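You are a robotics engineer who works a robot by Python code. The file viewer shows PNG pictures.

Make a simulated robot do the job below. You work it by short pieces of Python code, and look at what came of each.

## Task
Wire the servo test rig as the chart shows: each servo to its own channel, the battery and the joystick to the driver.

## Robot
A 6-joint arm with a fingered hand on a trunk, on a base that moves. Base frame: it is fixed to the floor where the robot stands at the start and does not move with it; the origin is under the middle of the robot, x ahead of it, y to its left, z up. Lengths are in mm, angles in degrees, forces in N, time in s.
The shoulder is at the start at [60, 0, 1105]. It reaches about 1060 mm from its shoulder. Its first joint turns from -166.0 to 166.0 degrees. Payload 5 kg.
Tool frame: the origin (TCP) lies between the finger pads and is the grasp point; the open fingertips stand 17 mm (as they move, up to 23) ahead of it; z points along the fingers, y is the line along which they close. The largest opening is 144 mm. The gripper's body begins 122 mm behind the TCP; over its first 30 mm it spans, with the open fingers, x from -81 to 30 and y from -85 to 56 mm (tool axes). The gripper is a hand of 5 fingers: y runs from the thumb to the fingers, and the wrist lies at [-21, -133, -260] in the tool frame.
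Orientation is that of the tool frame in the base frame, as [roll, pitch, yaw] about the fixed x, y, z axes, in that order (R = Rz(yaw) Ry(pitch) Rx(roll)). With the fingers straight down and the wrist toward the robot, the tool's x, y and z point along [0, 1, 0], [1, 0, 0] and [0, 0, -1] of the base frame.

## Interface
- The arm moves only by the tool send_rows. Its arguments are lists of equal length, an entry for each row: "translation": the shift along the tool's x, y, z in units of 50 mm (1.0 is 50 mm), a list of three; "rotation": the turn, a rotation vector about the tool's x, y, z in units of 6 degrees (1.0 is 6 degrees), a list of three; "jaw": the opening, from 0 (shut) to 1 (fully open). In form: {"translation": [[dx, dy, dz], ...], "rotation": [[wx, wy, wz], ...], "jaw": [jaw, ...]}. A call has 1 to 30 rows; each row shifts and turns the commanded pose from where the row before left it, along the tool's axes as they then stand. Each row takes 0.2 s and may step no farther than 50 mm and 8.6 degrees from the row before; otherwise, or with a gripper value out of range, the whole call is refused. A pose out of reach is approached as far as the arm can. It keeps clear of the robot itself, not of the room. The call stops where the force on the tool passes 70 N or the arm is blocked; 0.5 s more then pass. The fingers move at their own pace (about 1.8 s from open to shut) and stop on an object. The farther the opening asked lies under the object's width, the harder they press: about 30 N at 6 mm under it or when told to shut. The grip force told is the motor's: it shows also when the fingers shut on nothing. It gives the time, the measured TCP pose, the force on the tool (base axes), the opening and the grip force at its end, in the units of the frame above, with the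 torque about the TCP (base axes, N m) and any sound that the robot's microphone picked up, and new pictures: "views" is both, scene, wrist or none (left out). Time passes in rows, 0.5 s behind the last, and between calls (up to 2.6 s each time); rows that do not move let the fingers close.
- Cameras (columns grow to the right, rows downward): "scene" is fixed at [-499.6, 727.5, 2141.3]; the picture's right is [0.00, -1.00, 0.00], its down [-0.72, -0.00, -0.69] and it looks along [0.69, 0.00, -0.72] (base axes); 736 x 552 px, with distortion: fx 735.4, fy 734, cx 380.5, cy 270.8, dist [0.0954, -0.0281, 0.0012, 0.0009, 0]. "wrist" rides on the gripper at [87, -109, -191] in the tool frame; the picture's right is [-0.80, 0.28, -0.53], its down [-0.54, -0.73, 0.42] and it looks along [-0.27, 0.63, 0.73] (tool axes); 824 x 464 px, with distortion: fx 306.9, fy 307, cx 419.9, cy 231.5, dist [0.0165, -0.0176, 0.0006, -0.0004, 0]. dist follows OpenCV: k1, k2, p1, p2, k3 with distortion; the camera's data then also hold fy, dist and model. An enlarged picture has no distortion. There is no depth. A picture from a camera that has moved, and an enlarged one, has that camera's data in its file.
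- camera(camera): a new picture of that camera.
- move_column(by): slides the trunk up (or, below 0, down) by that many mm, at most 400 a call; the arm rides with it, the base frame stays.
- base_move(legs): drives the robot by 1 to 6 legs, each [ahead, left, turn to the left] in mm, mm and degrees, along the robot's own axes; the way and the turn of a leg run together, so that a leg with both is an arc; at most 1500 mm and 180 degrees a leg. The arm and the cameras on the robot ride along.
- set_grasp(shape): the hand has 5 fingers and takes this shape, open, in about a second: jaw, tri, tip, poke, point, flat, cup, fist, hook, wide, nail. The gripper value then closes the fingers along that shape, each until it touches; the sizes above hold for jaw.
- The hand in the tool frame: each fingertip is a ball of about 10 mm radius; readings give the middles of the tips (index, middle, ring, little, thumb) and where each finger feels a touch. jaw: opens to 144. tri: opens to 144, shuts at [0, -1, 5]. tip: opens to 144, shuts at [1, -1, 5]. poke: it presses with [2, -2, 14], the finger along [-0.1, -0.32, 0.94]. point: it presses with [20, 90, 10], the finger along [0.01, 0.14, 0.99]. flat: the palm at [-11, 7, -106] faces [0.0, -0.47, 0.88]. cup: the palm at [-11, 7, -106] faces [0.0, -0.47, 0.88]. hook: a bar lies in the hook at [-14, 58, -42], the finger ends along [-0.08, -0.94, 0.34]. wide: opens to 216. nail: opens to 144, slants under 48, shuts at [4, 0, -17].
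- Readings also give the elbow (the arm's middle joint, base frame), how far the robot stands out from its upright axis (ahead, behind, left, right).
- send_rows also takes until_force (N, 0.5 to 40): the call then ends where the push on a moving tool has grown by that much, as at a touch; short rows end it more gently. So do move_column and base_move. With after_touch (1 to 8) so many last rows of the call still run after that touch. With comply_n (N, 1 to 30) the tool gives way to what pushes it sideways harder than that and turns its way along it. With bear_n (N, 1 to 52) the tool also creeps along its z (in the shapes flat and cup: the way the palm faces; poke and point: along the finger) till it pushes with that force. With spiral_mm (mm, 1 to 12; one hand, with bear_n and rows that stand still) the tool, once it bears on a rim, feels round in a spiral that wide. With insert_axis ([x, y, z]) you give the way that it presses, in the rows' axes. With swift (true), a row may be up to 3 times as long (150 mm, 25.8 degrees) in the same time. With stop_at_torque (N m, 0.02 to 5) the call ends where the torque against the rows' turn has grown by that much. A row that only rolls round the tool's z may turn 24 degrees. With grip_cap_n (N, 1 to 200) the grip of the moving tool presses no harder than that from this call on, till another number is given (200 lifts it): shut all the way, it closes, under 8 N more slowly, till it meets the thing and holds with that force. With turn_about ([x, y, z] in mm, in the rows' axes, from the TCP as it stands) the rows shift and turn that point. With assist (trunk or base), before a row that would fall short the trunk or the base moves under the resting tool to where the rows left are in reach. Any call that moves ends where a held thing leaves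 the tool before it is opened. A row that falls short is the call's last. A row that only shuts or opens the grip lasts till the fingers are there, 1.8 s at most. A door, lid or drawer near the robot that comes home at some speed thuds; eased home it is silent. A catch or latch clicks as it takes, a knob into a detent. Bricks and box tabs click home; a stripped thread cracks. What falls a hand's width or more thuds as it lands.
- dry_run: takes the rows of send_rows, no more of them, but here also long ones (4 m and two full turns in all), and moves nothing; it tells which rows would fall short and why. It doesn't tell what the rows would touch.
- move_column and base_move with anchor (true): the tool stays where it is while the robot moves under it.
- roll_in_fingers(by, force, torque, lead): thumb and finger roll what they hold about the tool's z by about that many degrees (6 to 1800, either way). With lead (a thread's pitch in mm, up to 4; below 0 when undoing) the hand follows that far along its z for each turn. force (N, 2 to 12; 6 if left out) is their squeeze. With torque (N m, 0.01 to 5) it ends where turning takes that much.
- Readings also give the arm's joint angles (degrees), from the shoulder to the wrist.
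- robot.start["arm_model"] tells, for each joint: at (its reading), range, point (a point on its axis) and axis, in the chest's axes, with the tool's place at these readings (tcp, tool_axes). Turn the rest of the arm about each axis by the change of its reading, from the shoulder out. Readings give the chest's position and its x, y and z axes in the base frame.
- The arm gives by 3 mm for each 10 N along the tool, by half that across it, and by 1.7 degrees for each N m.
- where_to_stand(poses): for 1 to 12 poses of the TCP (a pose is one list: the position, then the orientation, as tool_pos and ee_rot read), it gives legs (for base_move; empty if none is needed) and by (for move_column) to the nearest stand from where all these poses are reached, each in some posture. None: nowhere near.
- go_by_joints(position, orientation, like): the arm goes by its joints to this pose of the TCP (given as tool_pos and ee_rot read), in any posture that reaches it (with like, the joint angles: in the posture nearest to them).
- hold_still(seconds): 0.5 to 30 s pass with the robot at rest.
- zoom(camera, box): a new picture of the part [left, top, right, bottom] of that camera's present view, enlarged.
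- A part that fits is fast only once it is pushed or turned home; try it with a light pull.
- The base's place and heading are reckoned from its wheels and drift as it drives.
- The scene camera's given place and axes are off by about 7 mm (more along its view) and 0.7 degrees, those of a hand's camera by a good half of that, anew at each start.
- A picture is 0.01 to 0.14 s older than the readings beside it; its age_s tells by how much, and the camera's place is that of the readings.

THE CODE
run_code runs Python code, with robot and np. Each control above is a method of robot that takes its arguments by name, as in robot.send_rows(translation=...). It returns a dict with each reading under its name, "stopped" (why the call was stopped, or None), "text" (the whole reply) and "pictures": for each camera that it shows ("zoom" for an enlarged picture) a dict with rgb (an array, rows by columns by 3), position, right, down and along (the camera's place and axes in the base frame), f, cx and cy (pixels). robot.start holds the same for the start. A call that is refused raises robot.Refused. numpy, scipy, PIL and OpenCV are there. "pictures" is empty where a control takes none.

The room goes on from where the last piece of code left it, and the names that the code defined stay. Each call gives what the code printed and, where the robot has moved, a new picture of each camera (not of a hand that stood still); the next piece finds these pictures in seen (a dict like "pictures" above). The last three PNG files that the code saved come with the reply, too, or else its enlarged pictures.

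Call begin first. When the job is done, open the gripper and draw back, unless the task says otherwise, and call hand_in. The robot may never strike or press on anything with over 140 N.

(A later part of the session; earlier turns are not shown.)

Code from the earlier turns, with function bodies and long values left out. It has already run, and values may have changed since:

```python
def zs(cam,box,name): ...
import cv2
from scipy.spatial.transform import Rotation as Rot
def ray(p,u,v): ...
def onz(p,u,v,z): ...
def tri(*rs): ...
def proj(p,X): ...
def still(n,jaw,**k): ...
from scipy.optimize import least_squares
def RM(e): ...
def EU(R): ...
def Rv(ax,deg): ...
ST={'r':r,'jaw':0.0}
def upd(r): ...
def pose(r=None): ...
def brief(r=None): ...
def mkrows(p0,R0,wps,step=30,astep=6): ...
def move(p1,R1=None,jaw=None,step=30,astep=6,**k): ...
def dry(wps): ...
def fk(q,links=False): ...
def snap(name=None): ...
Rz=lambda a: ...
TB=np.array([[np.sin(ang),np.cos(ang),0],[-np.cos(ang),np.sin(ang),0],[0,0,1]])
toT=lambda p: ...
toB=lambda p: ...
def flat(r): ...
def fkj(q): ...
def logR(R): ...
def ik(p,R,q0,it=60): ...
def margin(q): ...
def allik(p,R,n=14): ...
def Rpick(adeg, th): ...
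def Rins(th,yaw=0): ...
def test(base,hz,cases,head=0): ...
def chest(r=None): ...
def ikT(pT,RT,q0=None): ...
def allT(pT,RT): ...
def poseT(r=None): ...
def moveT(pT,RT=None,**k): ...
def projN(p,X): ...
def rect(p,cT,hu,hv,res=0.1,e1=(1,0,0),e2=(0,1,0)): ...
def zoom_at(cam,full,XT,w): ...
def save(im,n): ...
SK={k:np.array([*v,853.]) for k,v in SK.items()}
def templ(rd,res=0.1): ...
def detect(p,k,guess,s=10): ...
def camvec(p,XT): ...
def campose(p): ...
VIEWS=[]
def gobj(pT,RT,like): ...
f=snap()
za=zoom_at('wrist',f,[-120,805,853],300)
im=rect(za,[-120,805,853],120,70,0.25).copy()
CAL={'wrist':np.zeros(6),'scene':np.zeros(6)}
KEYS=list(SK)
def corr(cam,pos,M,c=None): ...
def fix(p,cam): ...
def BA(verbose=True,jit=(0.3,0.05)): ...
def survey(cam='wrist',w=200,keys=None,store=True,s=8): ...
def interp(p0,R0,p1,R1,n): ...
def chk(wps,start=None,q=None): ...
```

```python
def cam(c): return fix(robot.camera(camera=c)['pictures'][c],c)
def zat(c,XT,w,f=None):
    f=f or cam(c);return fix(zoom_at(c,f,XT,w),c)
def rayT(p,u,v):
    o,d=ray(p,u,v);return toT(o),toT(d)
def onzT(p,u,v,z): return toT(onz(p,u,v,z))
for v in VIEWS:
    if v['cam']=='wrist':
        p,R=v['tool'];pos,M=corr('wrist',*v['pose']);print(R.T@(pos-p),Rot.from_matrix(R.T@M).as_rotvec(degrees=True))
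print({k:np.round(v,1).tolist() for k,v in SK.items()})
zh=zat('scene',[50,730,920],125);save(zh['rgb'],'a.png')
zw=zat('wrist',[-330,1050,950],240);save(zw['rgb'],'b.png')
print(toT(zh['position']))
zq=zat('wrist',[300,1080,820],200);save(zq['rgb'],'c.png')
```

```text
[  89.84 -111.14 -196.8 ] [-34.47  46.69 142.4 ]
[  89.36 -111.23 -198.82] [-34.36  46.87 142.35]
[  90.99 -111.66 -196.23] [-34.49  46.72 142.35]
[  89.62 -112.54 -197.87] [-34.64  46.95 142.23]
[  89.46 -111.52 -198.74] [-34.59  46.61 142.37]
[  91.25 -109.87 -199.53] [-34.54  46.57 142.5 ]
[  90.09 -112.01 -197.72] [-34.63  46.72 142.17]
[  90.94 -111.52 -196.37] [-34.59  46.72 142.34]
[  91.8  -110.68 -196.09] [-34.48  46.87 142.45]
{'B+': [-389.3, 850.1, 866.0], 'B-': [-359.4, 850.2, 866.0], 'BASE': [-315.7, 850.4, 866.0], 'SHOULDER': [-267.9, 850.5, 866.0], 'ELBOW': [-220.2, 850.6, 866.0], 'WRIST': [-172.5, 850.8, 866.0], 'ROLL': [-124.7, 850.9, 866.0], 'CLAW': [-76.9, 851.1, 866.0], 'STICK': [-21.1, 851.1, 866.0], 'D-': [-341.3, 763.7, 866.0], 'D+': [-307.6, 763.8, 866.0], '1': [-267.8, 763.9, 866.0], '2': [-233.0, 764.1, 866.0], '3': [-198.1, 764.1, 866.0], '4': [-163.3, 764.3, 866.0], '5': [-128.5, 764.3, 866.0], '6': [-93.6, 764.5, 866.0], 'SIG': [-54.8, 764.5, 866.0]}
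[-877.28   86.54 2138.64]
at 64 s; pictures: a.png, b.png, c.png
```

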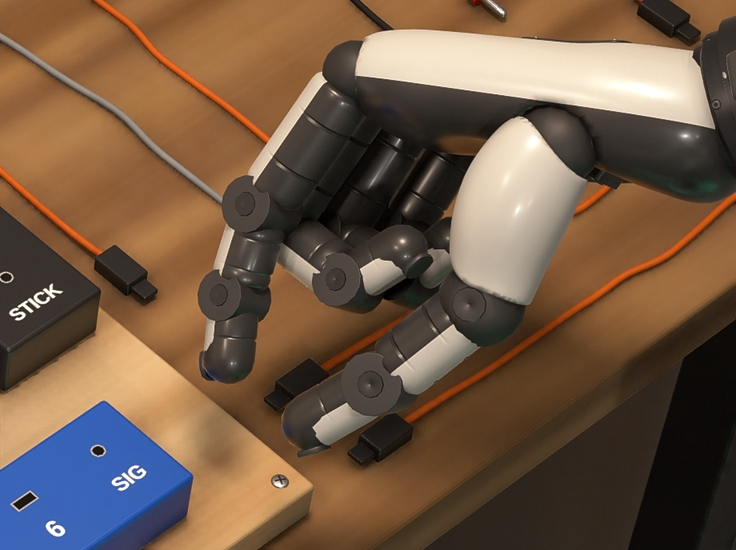

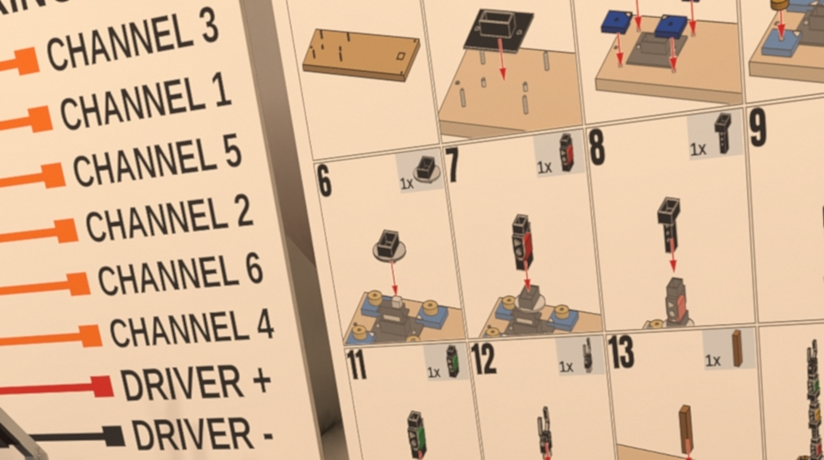

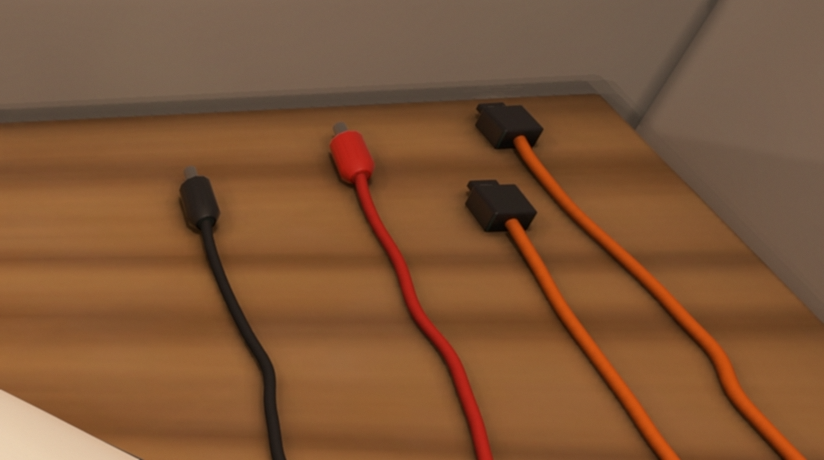

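```python
XC=np.array([90.4,-111.4,-197.6]);RC=Rot.from_rotvec([-34.53,46.75,142.35],degrees=True).as_matrix()
def toolfrom(p):
    M=np.c_[p['right'],p['down'],p['along']];R=M@RC.T
    return toT(p['position']-R@XC),TB.T@R
c=chk([([120,735,925],Rpick(180,50))]);print(c)
moveT([120,735,925],Rpick(180,50));upd(still(3,ST['jaw']))
survey();
za=zat('wrist',[62,742,822],137);zb=zat('scene',[62,742,822],62)
save(za['rgb'],'a.png');save(zb['rgb'],'b.png')
print(toolfrom(za),poseT())
```

```text
{'ok': True, 'margin': 20, 'jump': 3, 'err': np.float64(0.0), 'umax': 304, 'q6min': 58, 'q': array([ -5.,  24.,   0., 118., -89., -62., 119.])}
18 offset [ 2.29 -0.98] sd [0.45 0.25]
(array([117.87, 734.88, 922.46]), array([[-0.76, -0.01, -0.65],
       [-0.01,  1.  , -0.  ],
       [ 0.65,  0.  , -0.76]])) (array([118.09, 734.72, 923.  ]), array([[-0.76, -0.01, -0.65],
       [-0.01,  1.  , -0.  ],
       [ 0.65,  0.  , -0.76]]))
at 66 s; pictures: scene, wrist, a.png, b.png
```

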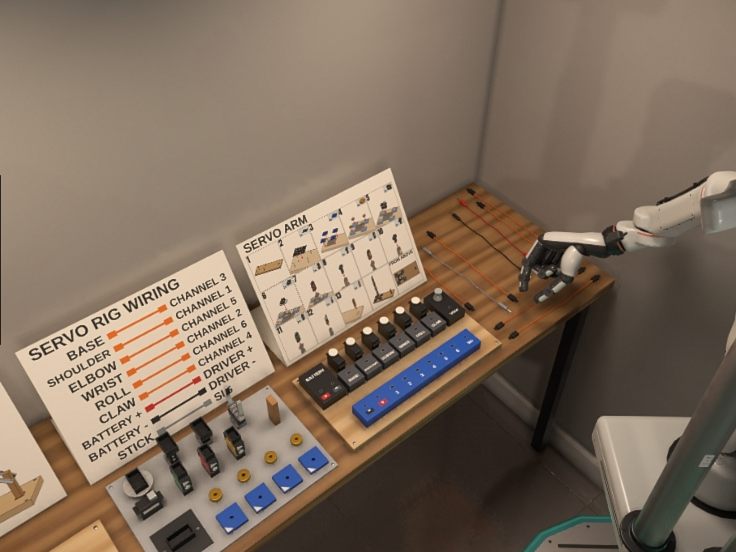

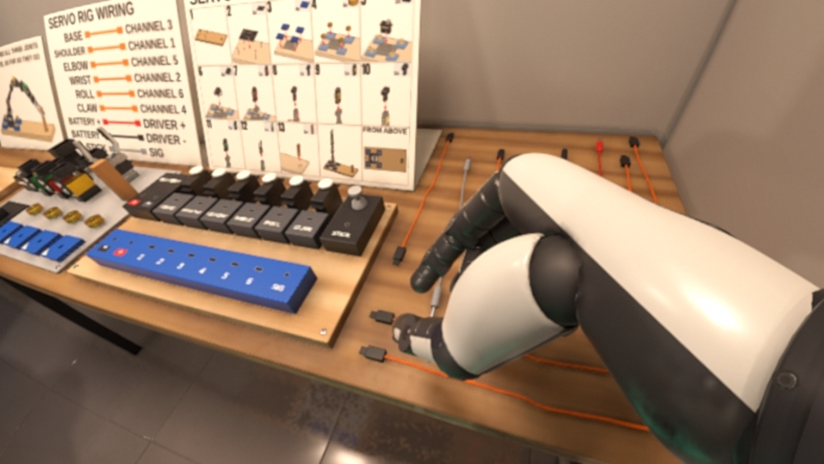

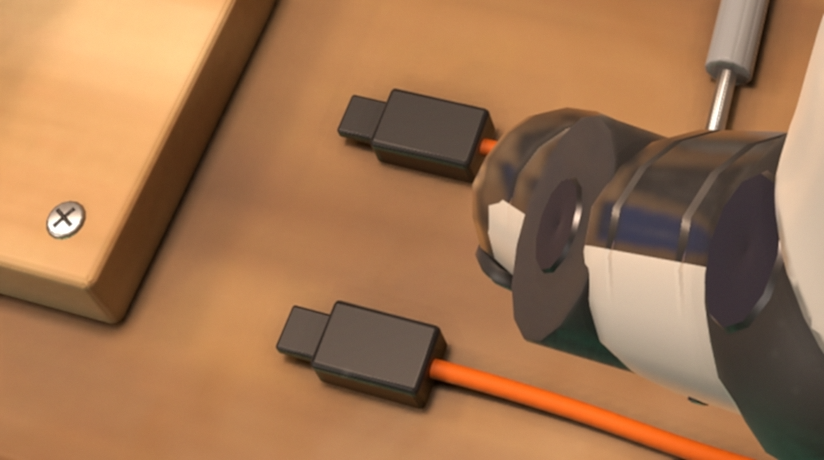

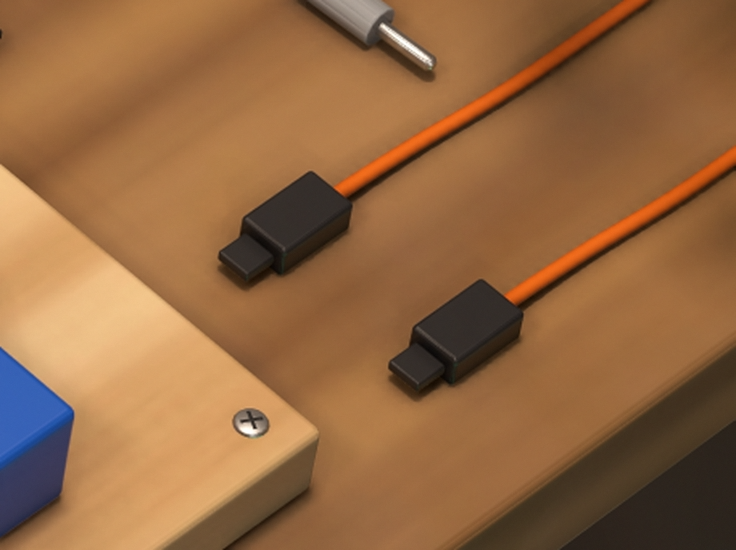

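```python
BA()
def pnp(v):
    def res(j):
        pos,M=corr(v['cam'],*v['pose'],CAL[v['cam']]+j);e=[]
        for k,o in v['obs'].items():
            d=M.T@(toB(SK[k])-pos);e+=list((d[:2]/d[2]-o[0])*d[2]/0.07)
        return np.r_[e,j[:3]/0.8,j[3:]/0.1]
    return least_squares(res,np.zeros(6),loss='soft_l1').x
def refix(p,camn,j):
    pos,M=corr(camn,*p['raw'],CAL[camn]+j);q=dict(p);q['position']=pos;q['right'],q['down'],q['along']=M.T;return q
j=pnp(VIEWS[-1]);print(j)
za=refix(za,'wrist',j);zb=refix(zb,'scene',np.zeros(6))
pts={'ff':((338,301),(413,325)),'bf':((439,327),(482,279)),'bn':((414,391),(522,315)),'fn':((312,366),(452,362)),'bn0':((423,407),(520,337)),'fn0':((321,383),(451,385)),'tf':((294,306),(388,362)),'tn':((277,346),(415,385)),'screw':((65,218),(251,421)),'bcT':((90,288),(319,433)),'bcB':((118,324),(311,490)),'greyfront':((727,72),(381,29))}
for k,(a,b) in pts.items(): print(k,*tri(rayT(za,*a),rayT(zb,*b)))
print(toolfrom(za))
```

```text
wrist [-0.22 -2.3  -7.13  0.61 -0.1   0.43] [0.33 0.24 0.56 0.04 0.03 0.05] 
scene [-5.96 -5.01  6.65  0.69  0.65 -0.2 ] z 865.5006827441775 0.43816038345783365 SIG [-54.86 764.63 865.5 ] 
rms [0.04 0.05 0.05 0.03 0.06 0.06 0.06 0.04 0.04 0.07 0.05] 
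jit [0.36 0.36 0.81 0.06 0.07 0.11]
[-0.51 -0.45 -0.74  0.04  0.04 -0.01]
ff [ 55.08 725.07 828.45] [0.14, 0.14]
bf [ 74.04 724.9  828.42] [0.12, 0.12]
bn [ 73.68 713.94 828.  ] [0.11, 0.11]
fn [ 54.77 714.09 827.57] [0.38, 0.38]
bn0 [ 74.01 713.63 821.5 ] [0.24, 0.24]
fn0 [ 54.99 713.52 821.16] [0.21, 0.21]
tf [ 46.64 723.23 825.53] [0.07, 0.07]
tn [ 46.6  716.04 825.41] [0.06, 0.06]
screw [  6.02 723.01 839.53] [0.05, 0.05]
bcT [ 15.41 713.64 837.34] [0.16, 0.16]
bcB [ 15.14 713.25 821.32] [0.43, 0.43]
greyfront [108.65 784.17 825.22] [0.26, 0.26]
(array([117.49, 734.78, 923.52]), array([[-0.76, -0.01, -0.65],
       [-0.01,  1.  , -0.  ],
       [ 0.65,  0.  , -0.76]]))
at 66 s; pictures: none, as the robot has not moved
```

```python
ZT=820.5
JIT={'j':np.zeros(6)}
def locate(verbose=False):
    import io,contextlib
    with contextlib.redirect_stdout(io.StringIO()):
        v=survey(store=False,s=6,w=240)
    j=pnp(v) if len(v['obs'])>=2 else np.zeros(6)
    JIT['j']=j;JIT['n']=len(v['obs'])
    pos,M=corr('wrist',*v['pose'],CAL['wrist']+j);R=M@RC.T
    p,R=toT(pos-R@XC),TB.T@R
    if len(v['obs'])<2: p=(p+poseT()[0])/2
    ST['cur']=(p,R)
    if verbose: print('locate',len(v['obs']),p,'reading',poseT()[0])
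    return p,R
def wz(XT,w=137): return refix(zat('wrist',XT,w),'wrist',JIT['j'])
def rel(pT,RT=None,cur=None,jaw=None,step=30,astep=6,settle=2,**k):
    p0,R0=cur or ST.get('cur') or poseT()
    if RT is None: RT=R0
    if jaw is not None: ST['jaw']=jaw
    T,W=mkrows(p0,R0,[(pT,RT)],step,astep)
    T+=[[0,0,0]]*settle;W+=[[0,0,0]]*settle
    for i in range(0,len(T),30):
        r=upd(robot.send_rows(translation=T[i:i+30],rotation=W[i:i+30],jaw=[ST['jaw']]*len(T[i:i+30]),**k))
        if r['stopped']: print('STOP',r['stopped']);ST['cur']=None;return r
    ST['cur']=(np.array(pT,float),RT)
    return r
TIPC=np.array([0.5,0,5.0])
Rg=Rpick(180.5,45);pc=np.array([66,719.5,ZT+10]);pg=pc-Rg@TIPC
locate(True)
rel(pg+[0,0,22],Rg,jaw=0.16);locate(True);print(pg+[0,0,22]);print(ST['r']['fingertips'],ST['r']['width'])
save(wz(pc)['rgb'],'a.png');save(zat('scene',pc+[20,0,20],90)['rgb'],'b.png')
```

```text
locate 17 [117.54 734.77 923.6 ] reading [118.09 734.72 923.  ]
locate 8 [ 70.26 722.35 856.53] reading [ 71.69 721.72 856.3 ]
[ 69.89 719.53 855.68]
[[0.7, 20.0, 5.3], [-11.8, -4.9, -66.1], [-35.1, -10.4, -78.0], [-50.4, -11.1, -87.7], [0.3, -22.5, 4.8]] 24.0
at 67 s; pictures: scene, wrist, a.png, b.png
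```

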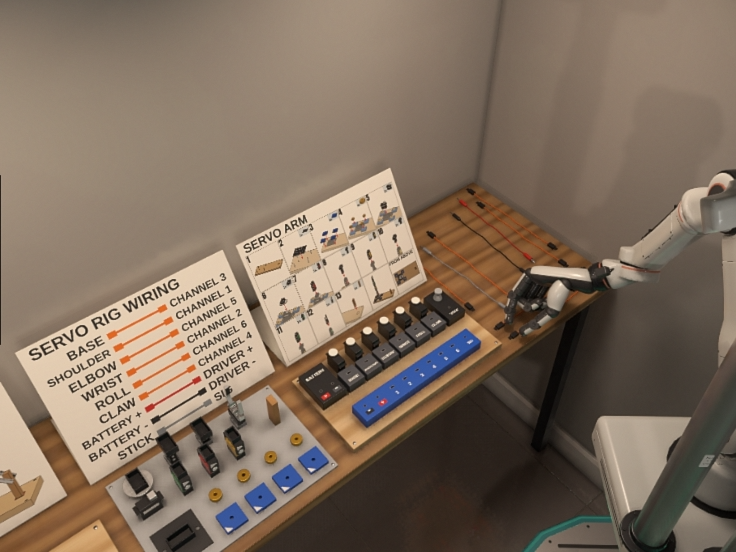

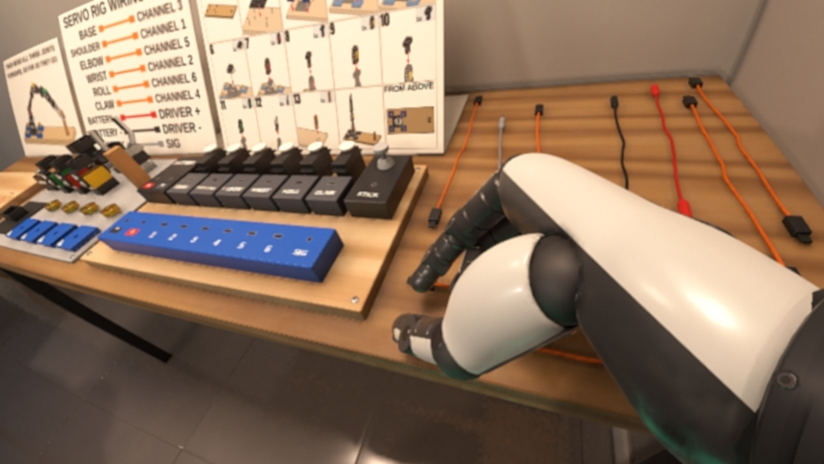

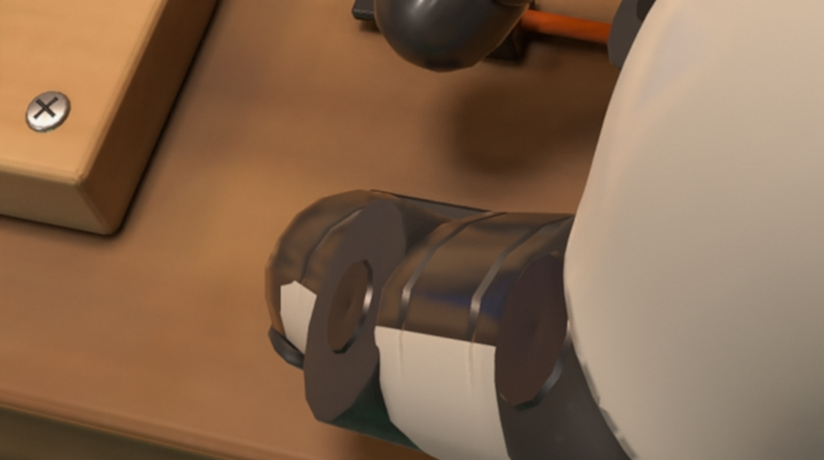

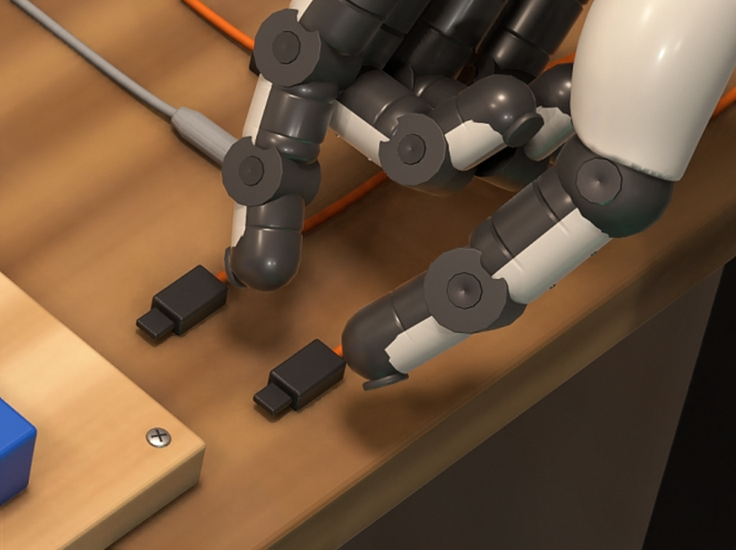

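```python
rel(pg+[0,0,12],Rg);locate(True)
r=rel(pg+[0,0,-4],Rg,step=2,settle=0,until_force=2.0);print(r['text']);locate(True);print(pg)
save(wz(pc)['rgb'],'a.png');save(zat('scene',pc+[20,0,10],90)['rgb'],'b.png')
```

```text
locate 6 [ 69.79 719.41 845.09] reading [ 71.1  719.74 844.3 ]
STOP stopped in row 6: the force on the tool changed by as much as was asked; the commanded pose now lies on the row's line, as far along as the tool got
time_s: 69.5
tool_pos: [600.7, 401.3, 837.8]
ee_rot: [-179.9, -45.0, 129.7]
contact_force: [0.9, 0.2, 2.5]
moment: [-0.06, 0.07, -0.01]
width: 22.9
gripper_force: 0.0
shape: tip
fingertips: [[0.7, 20.0, 5.3], [-11.8, -4.9, -66.1], [-35.1, -10.4, -78.0], [-50.4, -11.1, -87.7], [1.3, -21.5, 3.8]]
touch: [-, -, -, -, [-8.3, -25.2, 16.7]]
joint angles: [-6.7, 35.6, 0.0, 121.4, -76.1, -62.4, 104.2]
elbow: [430.4, 140.0, 1367.6]
joints allow a turn about the tool's z of: [50.0, -290.0]
trunk travel left (down, up): [-514.0, 76.0]
robot x, y, heading: [129.6, 111.9, 0.1]
stands out: [589.0, 319.0, 323.0, 319.0]
chest position: [135.9, 112.8, 1103.7]
chest axes: [[1.0, -0.0017, -0.001], [0.0017, 1.0, -0.0007], [0.001, 0.0007, 1.0]]
stopped in row 6: the force on the tool changed by as much as was asked; the commanded pose now lies on the row's line, as far along as the tool got
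locate 5 [ 69.59 718.88 837.29] reading [ 71.18 718.9  837.8 ]
[ 69.89 719.53 833.68]
at 69 s; pictures: scene, wrist, a.png, b.png
```

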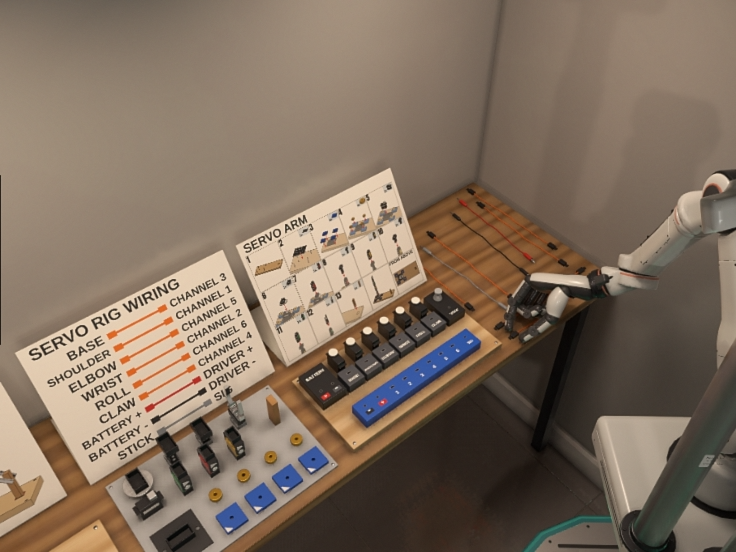

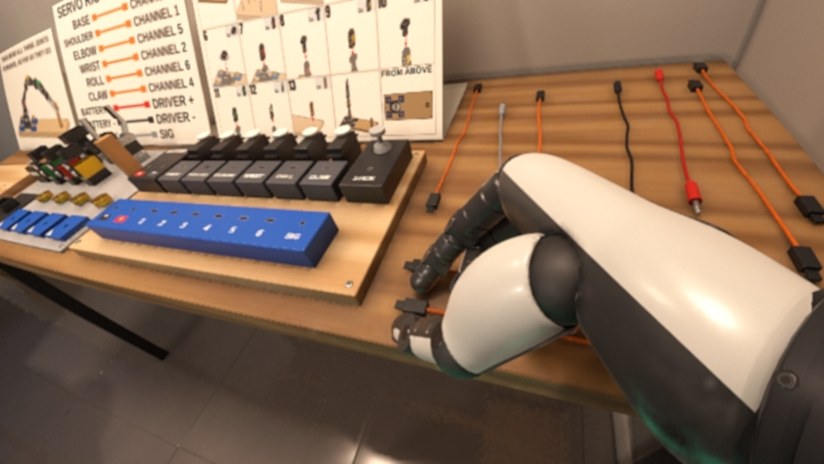

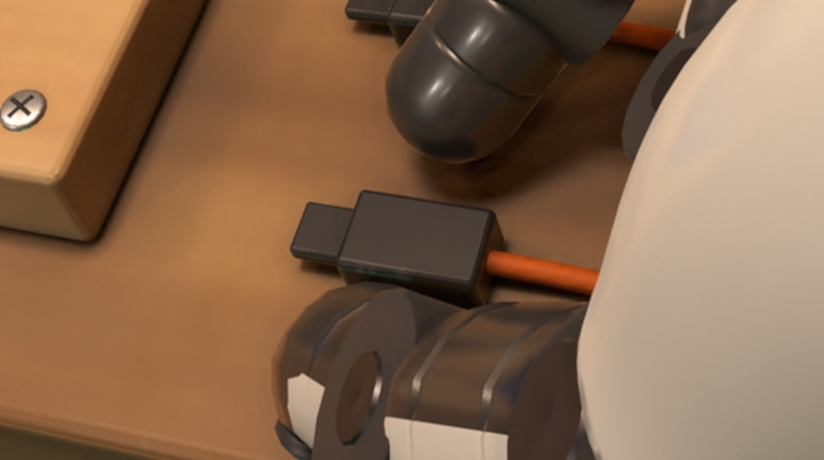

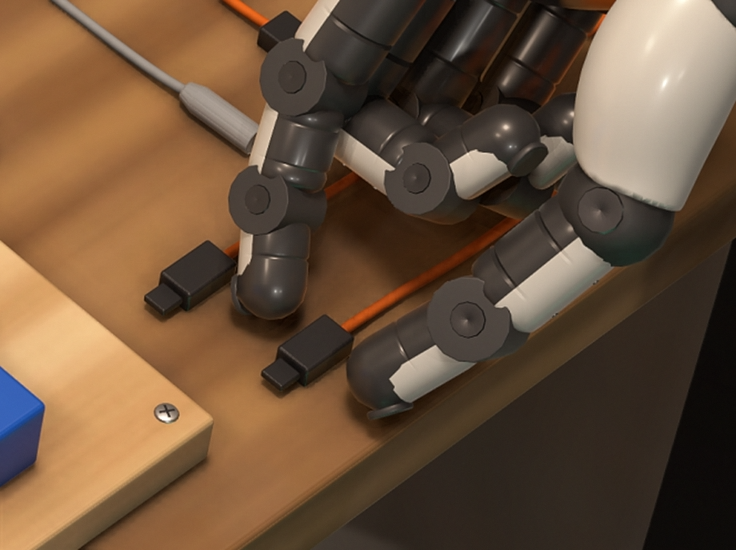

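```python
za=wz(pc);zb=zat('scene',pc+[20,0,10],90)
p,R=ST['cur']
for k,(a,b) in {'idx':((452,95),(273,285)),'thumb':((362,373),(386,372)),'thIP':((362,398),(467,320)),'thnail':((292,440),(385,413))}.items():
    x,e=tri(rayT(za,*a),rayT(zb,*b));print(k,x,R.T@(x-p),e)
rel(p+[0,0,45],Rg)
upd(robot.set_grasp(shape='nail'));upd(still(3,0.16));print(ST['r']['fingertips'],ST['r']['width'])
p,R=locate(True)
za=wz(p+R@[0,0,-15],160);zb=zat('scene',p+R@[0,0,-25],90)
save(za['rgb'],'a.png');save(zb['rgb'],'b.png')
```

```text
idx [ 65.53 738.05 835.42] [ 1.5  19.2   4.07] [0.1, 0.1]
thumb [ 66.44 696.13 836.08] [  1.42 -22.73   3.22] [0.14, 0.14]
thIP [ 77.83 681.91 863.17] [ 12.53 -37.09 -23.91] [0.09, 0.09]
thnail [ 58.68 688.22 831.36] [  3.61 -30.57  12.09] [0.07, 0.07]
[[4.3, 21.6, -15.7], [-12.2, -6.5, -66.4], [-35.1, -10.4, -78.0], [-51.6, -12.2, -87.9], [2.5, -23.0, -18.0]] 23.0
locate 17 [ 70.12 718.85 881.62] reading [ 70.32 720.52 880.  ]
at 74 s; pictures: scene, wrist, a.png, b.png
```

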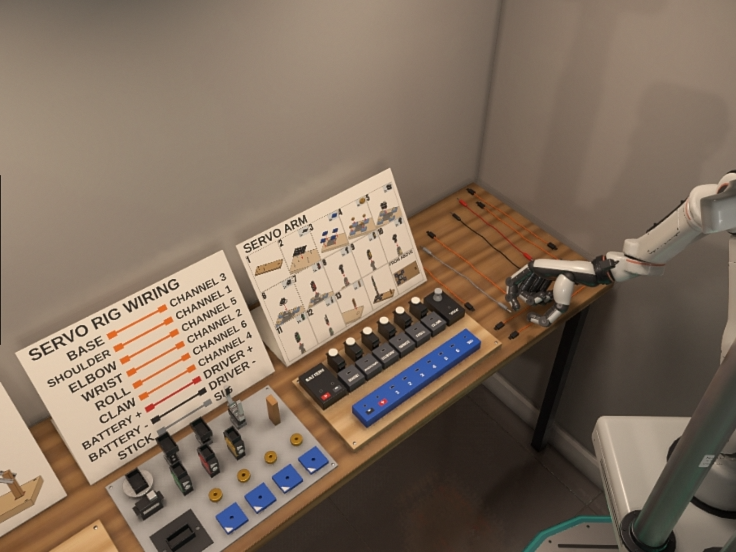

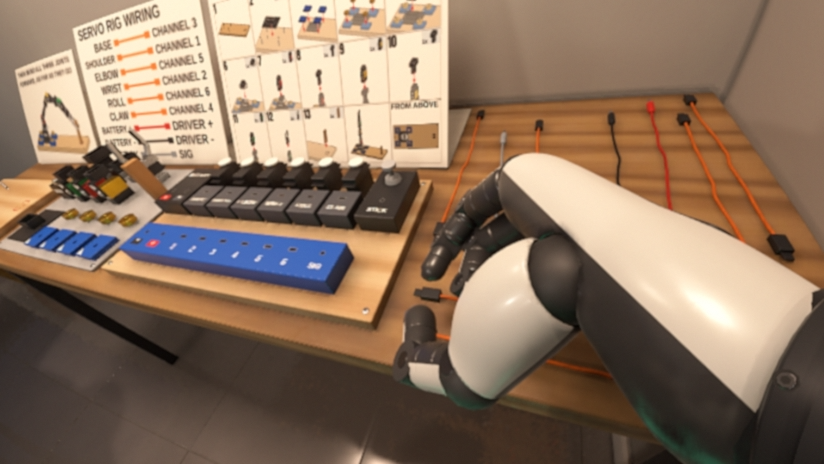

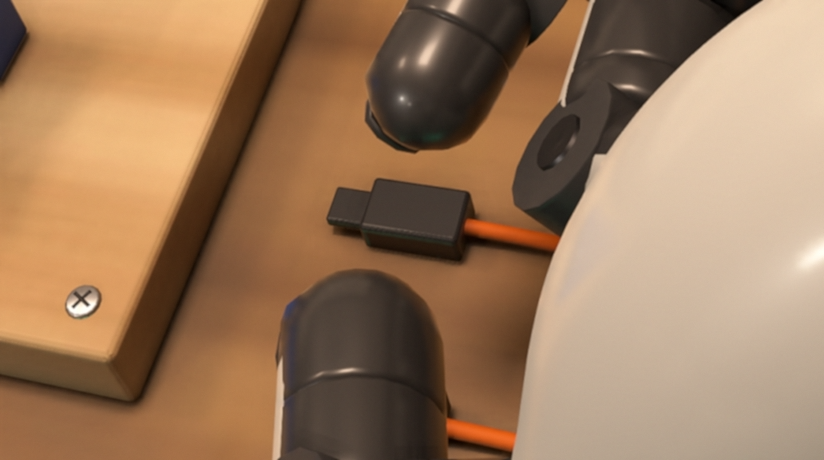

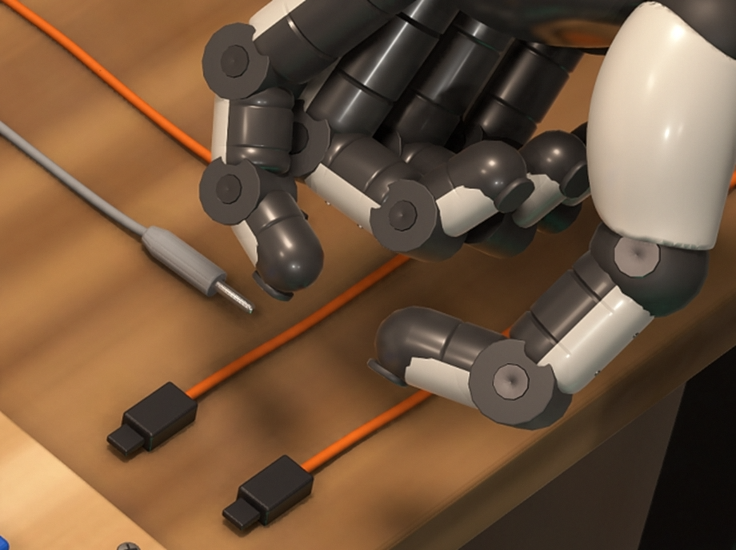

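```python
NAILC=np.array([3.4,-0.7,-17.0])
Rg=Rpick(180.5,90);pc=np.array([64,719.5,ZT+12.5]);pg=pc-Rg@NAILC
print(chk([(pg+[0,0,60],Rg),(pg,Rg)]))
rel(pg+[0,0,60],Rg,jaw=0.16);locate(True)
rel(pg+[0,0,10],Rg);locate(True)
r=rel(pg+[0,0,-5],Rg,step=2,settle=0,until_force=3.0);brief();print(r.get('touch'));locate(True);print(pg)
save(wz(pc)['rgb'],'a.png');save(zat('scene',pc+[0,0,10],90)['rgb'],'b.png')
```

```text
{'ok': False, 'margin': 12, 'jump': 29, 'err': np.float64(0.0), 'umax': 259, 'q6min': 6, 'q': array([-32.,  19.,   0., 135., -23., -13.,  22.])}
locate 8 [ 67.83 719.18 876.34] reading [ 67.99 720.36 875.9 ]
locate 3 [ 66.43 719.56 826.52] reading [ 67.65 720.12 825.6 ]
STOP stopped in row 7: the force on the tool changed by as much as was asked; the commanded pose now lies on the row's line, as far along as the tool got
t 79.7 pos [601.0, 407.2, 818.5] rot [180.0, 0.0, 129.6] F [0.5, -0.2, 0.8] w 23.4 g 0.1 q [-31.2, 18.6, 0.0, 134.5, -24.0, -13.0, 23.3] stop stopped in row 7: the force on the tool changed by as much as was asked; the commanded pose now lies on the row's line, as far along as the tool got
[[3.1, 31.8, -8.8], None, None, None, None]
locate 7 [ 66.96 722.07 819.22] reading [ 66.82 722.88 818.5 ]
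[ 67.39 720.23 816.  ]
at 80 s; pictures: scene, wrist, a.png, b.png
```

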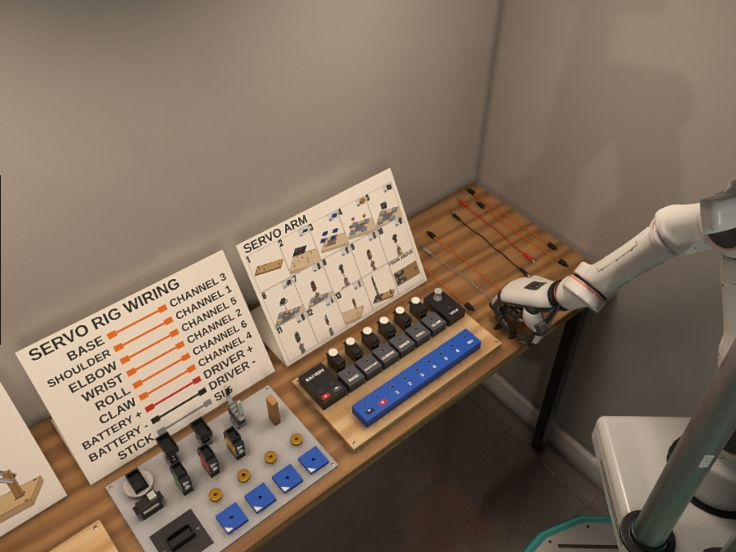

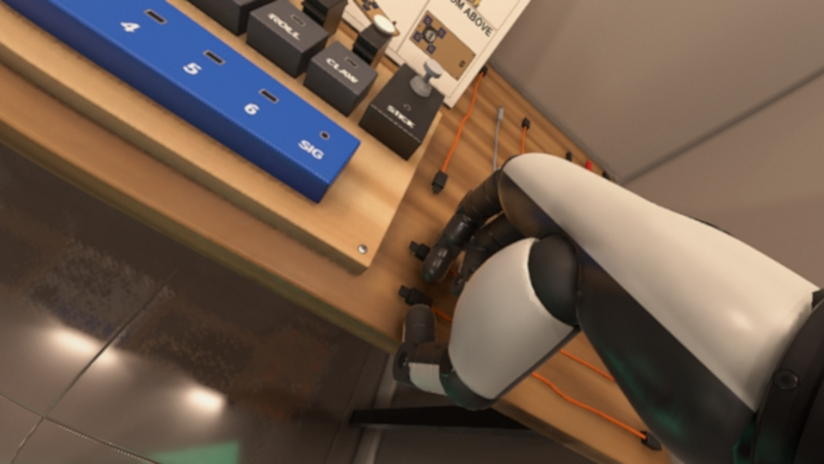

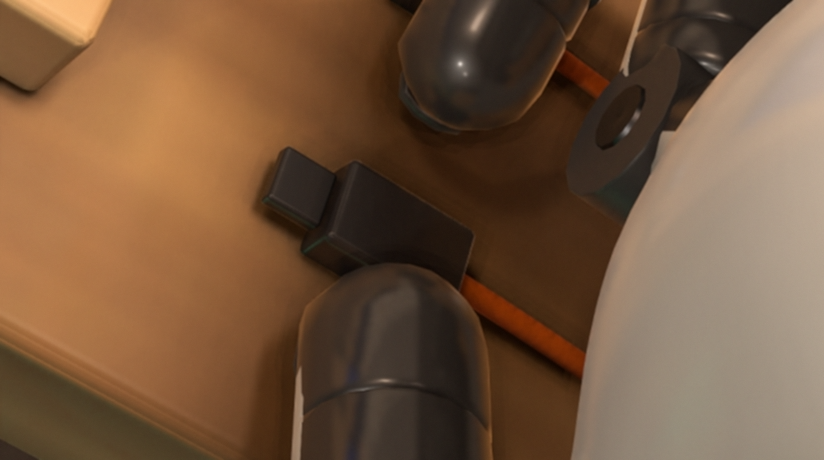

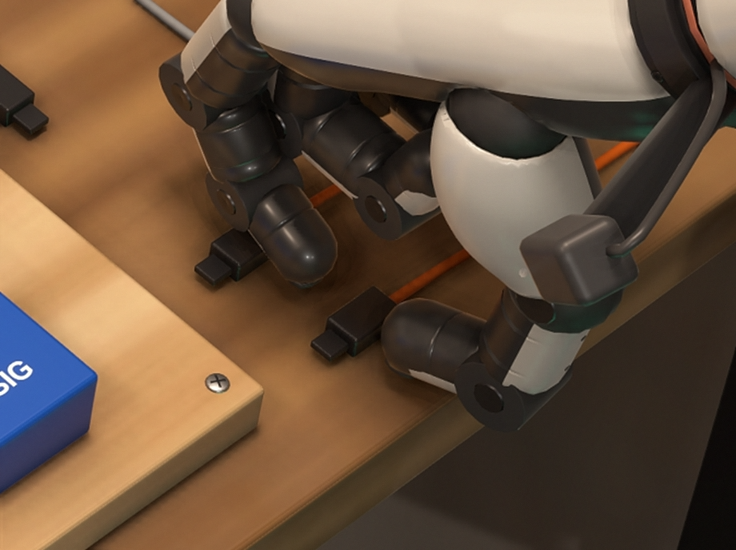

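```python
p,R=ST['cur']
rel(p+[0,0,2],Rg,settle=0)
rel([67.4,719.0,821.5],Rg,jaw=0.125,settle=4);locate(True)
r=rel(ST['cur'][0]+[0,0,-12],Rg,step=1.5,settle=0,until_force=3.0);brief();print(r.get('touch'));locate(True)
ST['jaw']=0
r=upd(still(6,0,grip_cap_n=5,bear_n=3));print(r['text']);locate(True)
save(wz(pc)['rgb'],'a.png');save(zat('scene',pc+[0,0,10],70)['rgb'],'b.png')
```

```text
locate 3 [ 68.17 718.31 820.46] reading [ 68.67 719.15 819.2 ]
STOP stopped in row 5: the force on the tool changed by as much as was asked; the commanded pose now lies on the row's line, as far along as the tool got
t 82.8 pos [599.0, 404.2, 817.4] rot [179.9, 0.1, 130.0] F [0.4, 0.2, 0.5] w 17.9 g 0.1 q [-30.8, 18.6, 0.0, 135.0, -25.0, -13.7, 24.0] stop stopped in row 5: the force on the tool changed by as much as was asked; the commanded pose now lies on the row's line, as far along as the tool got
[[2.8, 35.2, -11.3], None, None, None, None]
locate 3 [ 67.76 718.61 817.08] reading [ 67.86 719.43 817.4 ]
time_s: 84.8
tool_pos: [598.6, 404.3, 817.4]
ee_rot: [-179.9, -0.4, 130.0]
contact_force: [0.5, -0.3, 2.1]
mean force: [0.23, -0.16, 2.7]
moment: [0.05, -0.07, 0.02]
width: 5.8
gripper_force: 5.1
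shape: nail
fingertips: [[4.5, 13.3, -15.9], [-12.3, -4.0, -81.5], [-35.7, -7.6, -90.8], [-51.2, -8.6, -97.8], [3.1, -15.9, -18.2]]
touch: [[0.3, 5.8, -9.0], -, -, -, [0.1, -5.9, -9.0]]
joint angles: [-30.7, 18.6, 0.0, 134.9, -27.3, -13.5, 26.2]
elbow: [323.8, 189.7, 1423.6]
joints allow a turn about the tool's z of: [0.0, 0.0]
trunk travel left (down, up): [-514.0, 76.0]
robot x, y, heading: [129.6, 111.9, 0.1]
stands out: [547.0, 319.0, 351.0, 319.0]
chest position: [135.4, 113.1, 1103.7]
chest axes: [[1.0, -0.0017, -0.0006], [0.0017, 1.0, -0.001], [0.0006, 0.001, 1.0]]
locate 6 [ 67.48 718.17 817.52] reading [ 67.53 719.18 817.4 ]
at 85 s; pictures: scene, wrist, a.png, b.png
```

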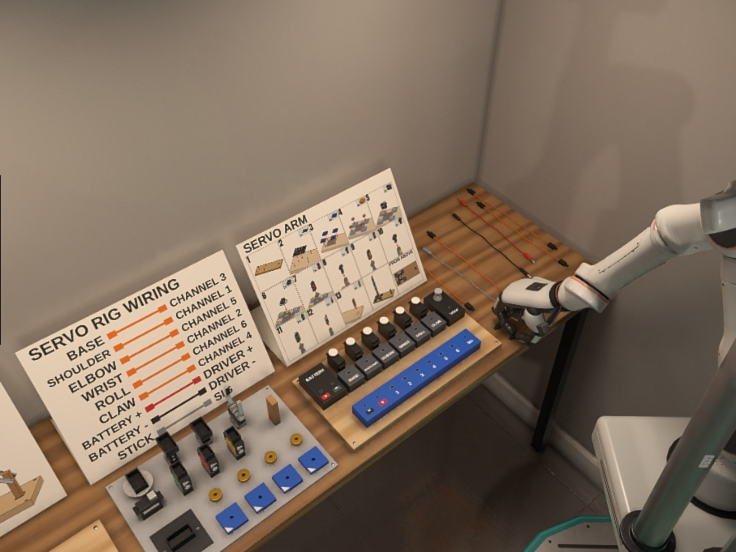

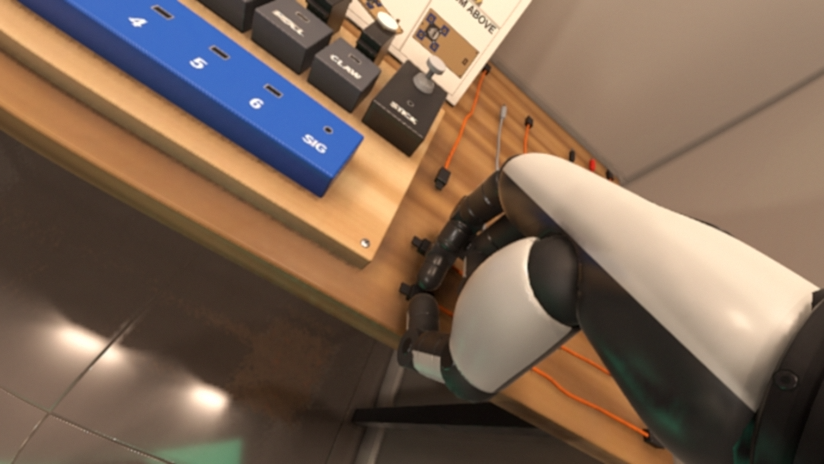

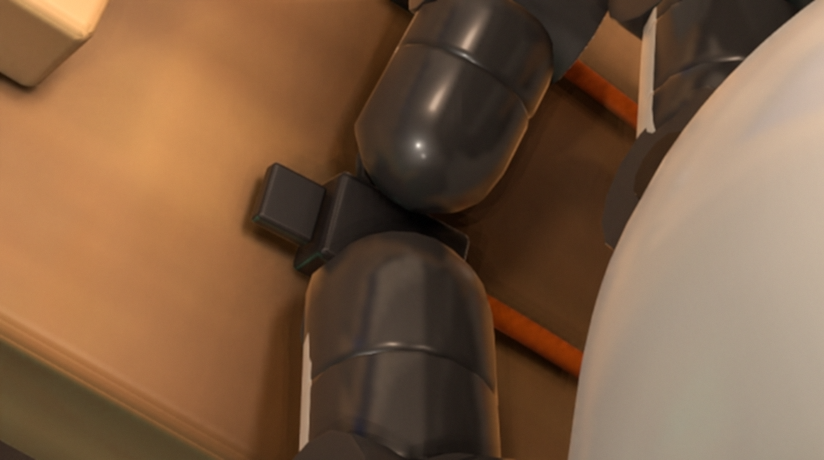

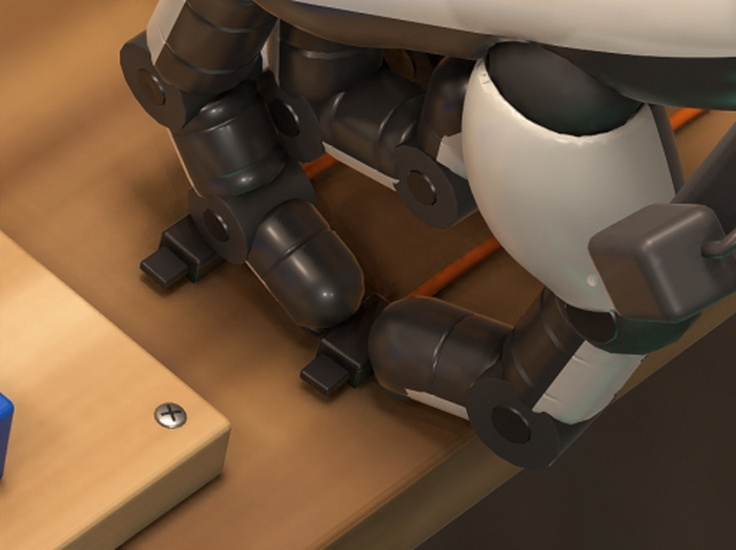

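```python
p,R=ST['cur']
r=rel(p+[0,0,48],Rg,step=8);brief();print(r.get('touch'));p,R=locate(True)
save(wz(p+R@[0,0,-9])['rgb'],'a.png');save(zat('scene',[200,720,850],140)['rgb'],'b.png')
```

```text
t 86.8 pos [598.5, 402.9, 864.3] rot [179.9, 0.0, 130.0] F [-0.6, 0.0, 0.1] w 5.6 g 5.1 q [-30.8, 11.2, 0.0, 135.1, -59.8, -7.4, 55.9] stop None
[[1.0, 6.2, -8.6], None, None, None, [0.3, -5.9, -8.9]]
locate 9 [ 67.86 718.14 864.07] reading [ 68.55 718.21 864.3 ]
at 87 s; pictures: scene, wrist, a.png, b.png
```

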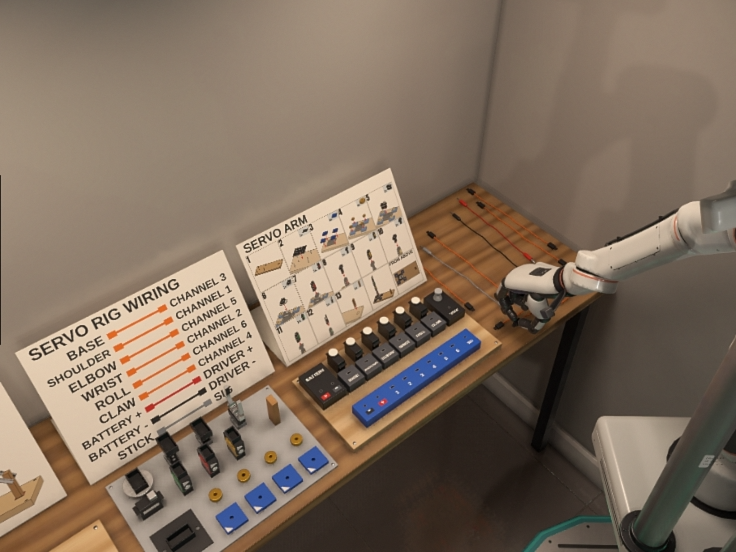

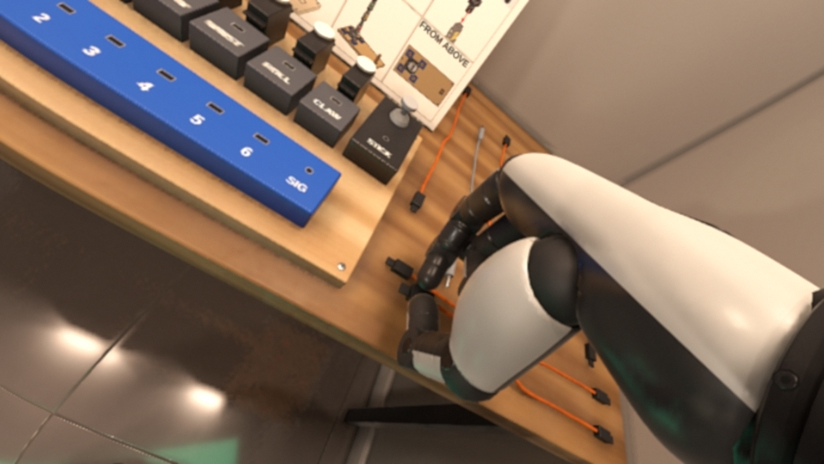

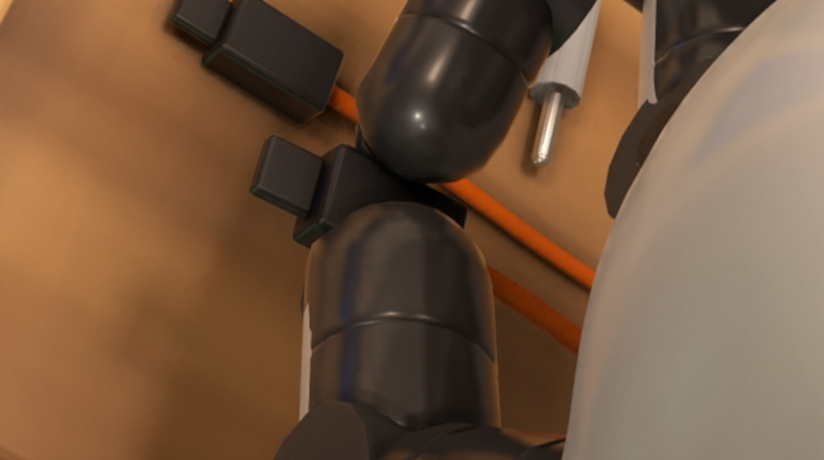

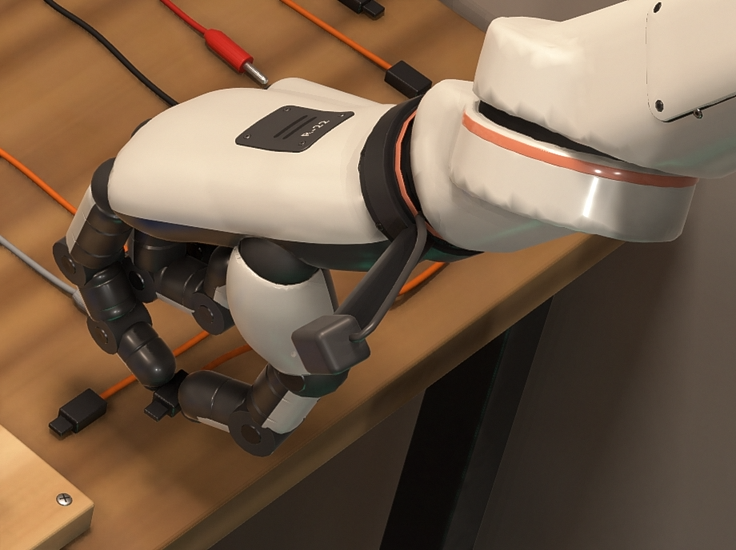

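```python
R1=Rpick(180,55)
wps=[([100,735,930],R1),([120,745,1050],R1),([120,745,1150],R1)]
c=chk(wps);print(c)
print(dry([(toB(p),TB@R) for p,R in wps])[:300])
rel(*wps[0],step=12,astep=4,grip_cap_n=8);rel(*wps[1],step=12);brief();print(ST['r'].get('touch'))
save(zat('scene',[180,740,920],170)['rgb'],'a.png')
```

```text
{'ok': True, 'margin': 13, 'jump': 25, 'err': np.float64(0.0), 'umax': 287, 'q6min': 13, 'q': array([  -7.,    4.,    0.,  106., -106.,  -73.,  157.])}
every row is in reach
fingertips at the last pose, as now bent (base frame): [[666.0, 385.0, 1165.0], [685.0, 335.0, 1209.0], [699.0, 313.0, 1203.0], [708.0, 299.0, 1200.0], [646.0, 365.0, 1166.0]]
t 91.9 pos [651.5, 379.3, 1050.8] rot [-179.5, -34.8, 129.2] F [0.7, -0.2, 0.4] w 4.4 g 8.5 q [-6.8, 10.0, 0.0, 113.4, -102.6, -64.2, 140.8] stop None
[[1.1, 6.9, -8.3], None, None, None, [-1.0, -6.1, -7.2]]
at 92 s; pictures: scene, wrist, a.png
```

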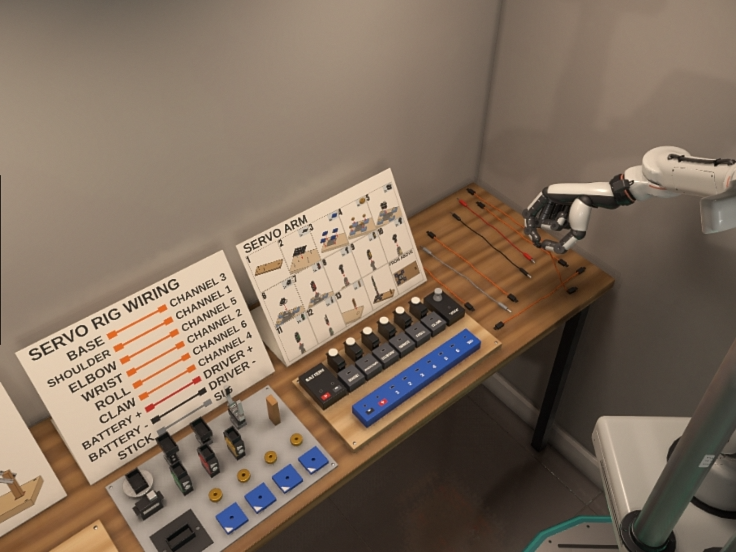

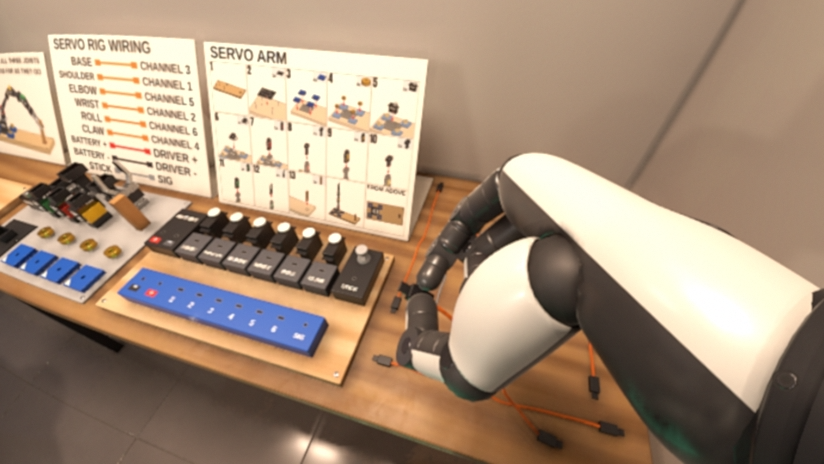

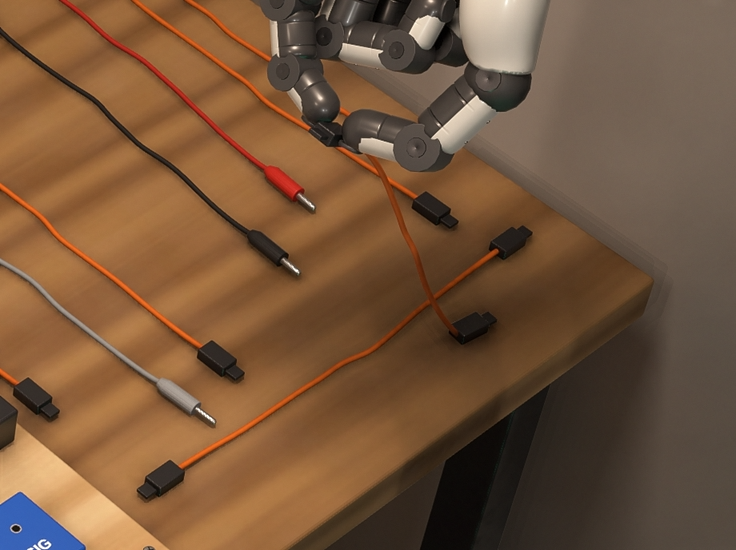

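```python
rel([120,745,1110],R1,step=8);
a=zat('scene',[150,740,880],100)['rgb']
rel([110,745,1165],R1,step=8);brief();print(ST['r'].get('touch'))
ims=[a]
for i in range(3):
    ims.append(zat('scene',[125,740,880],100)['rgb']);upd(robot.hold_still(seconds=1.0))
save(np.vstack([np.hstack(ims[:2]),np.hstack(ims[2:])])[::2,::2],'a.png')
save(zat('scene',[130,740,1020],170)['rgb'],'b.png')
```

```text
t 96.5 pos [645.2, 390.6, 1165.1] rot [-179.7, -34.9, 129.3] F [0.5, 0.5, -1.1] w 4.4 g 8.2 q [-8.1, 2.9, 0.0, 105.0, -107.2, -73.6, 159.6] stop None
[[1.1, 6.5, -8.5], None, None, None, [-0.4, -5.8, -7.6]]
at 100 s; pictures: scene, wrist, a.png, b.png
```

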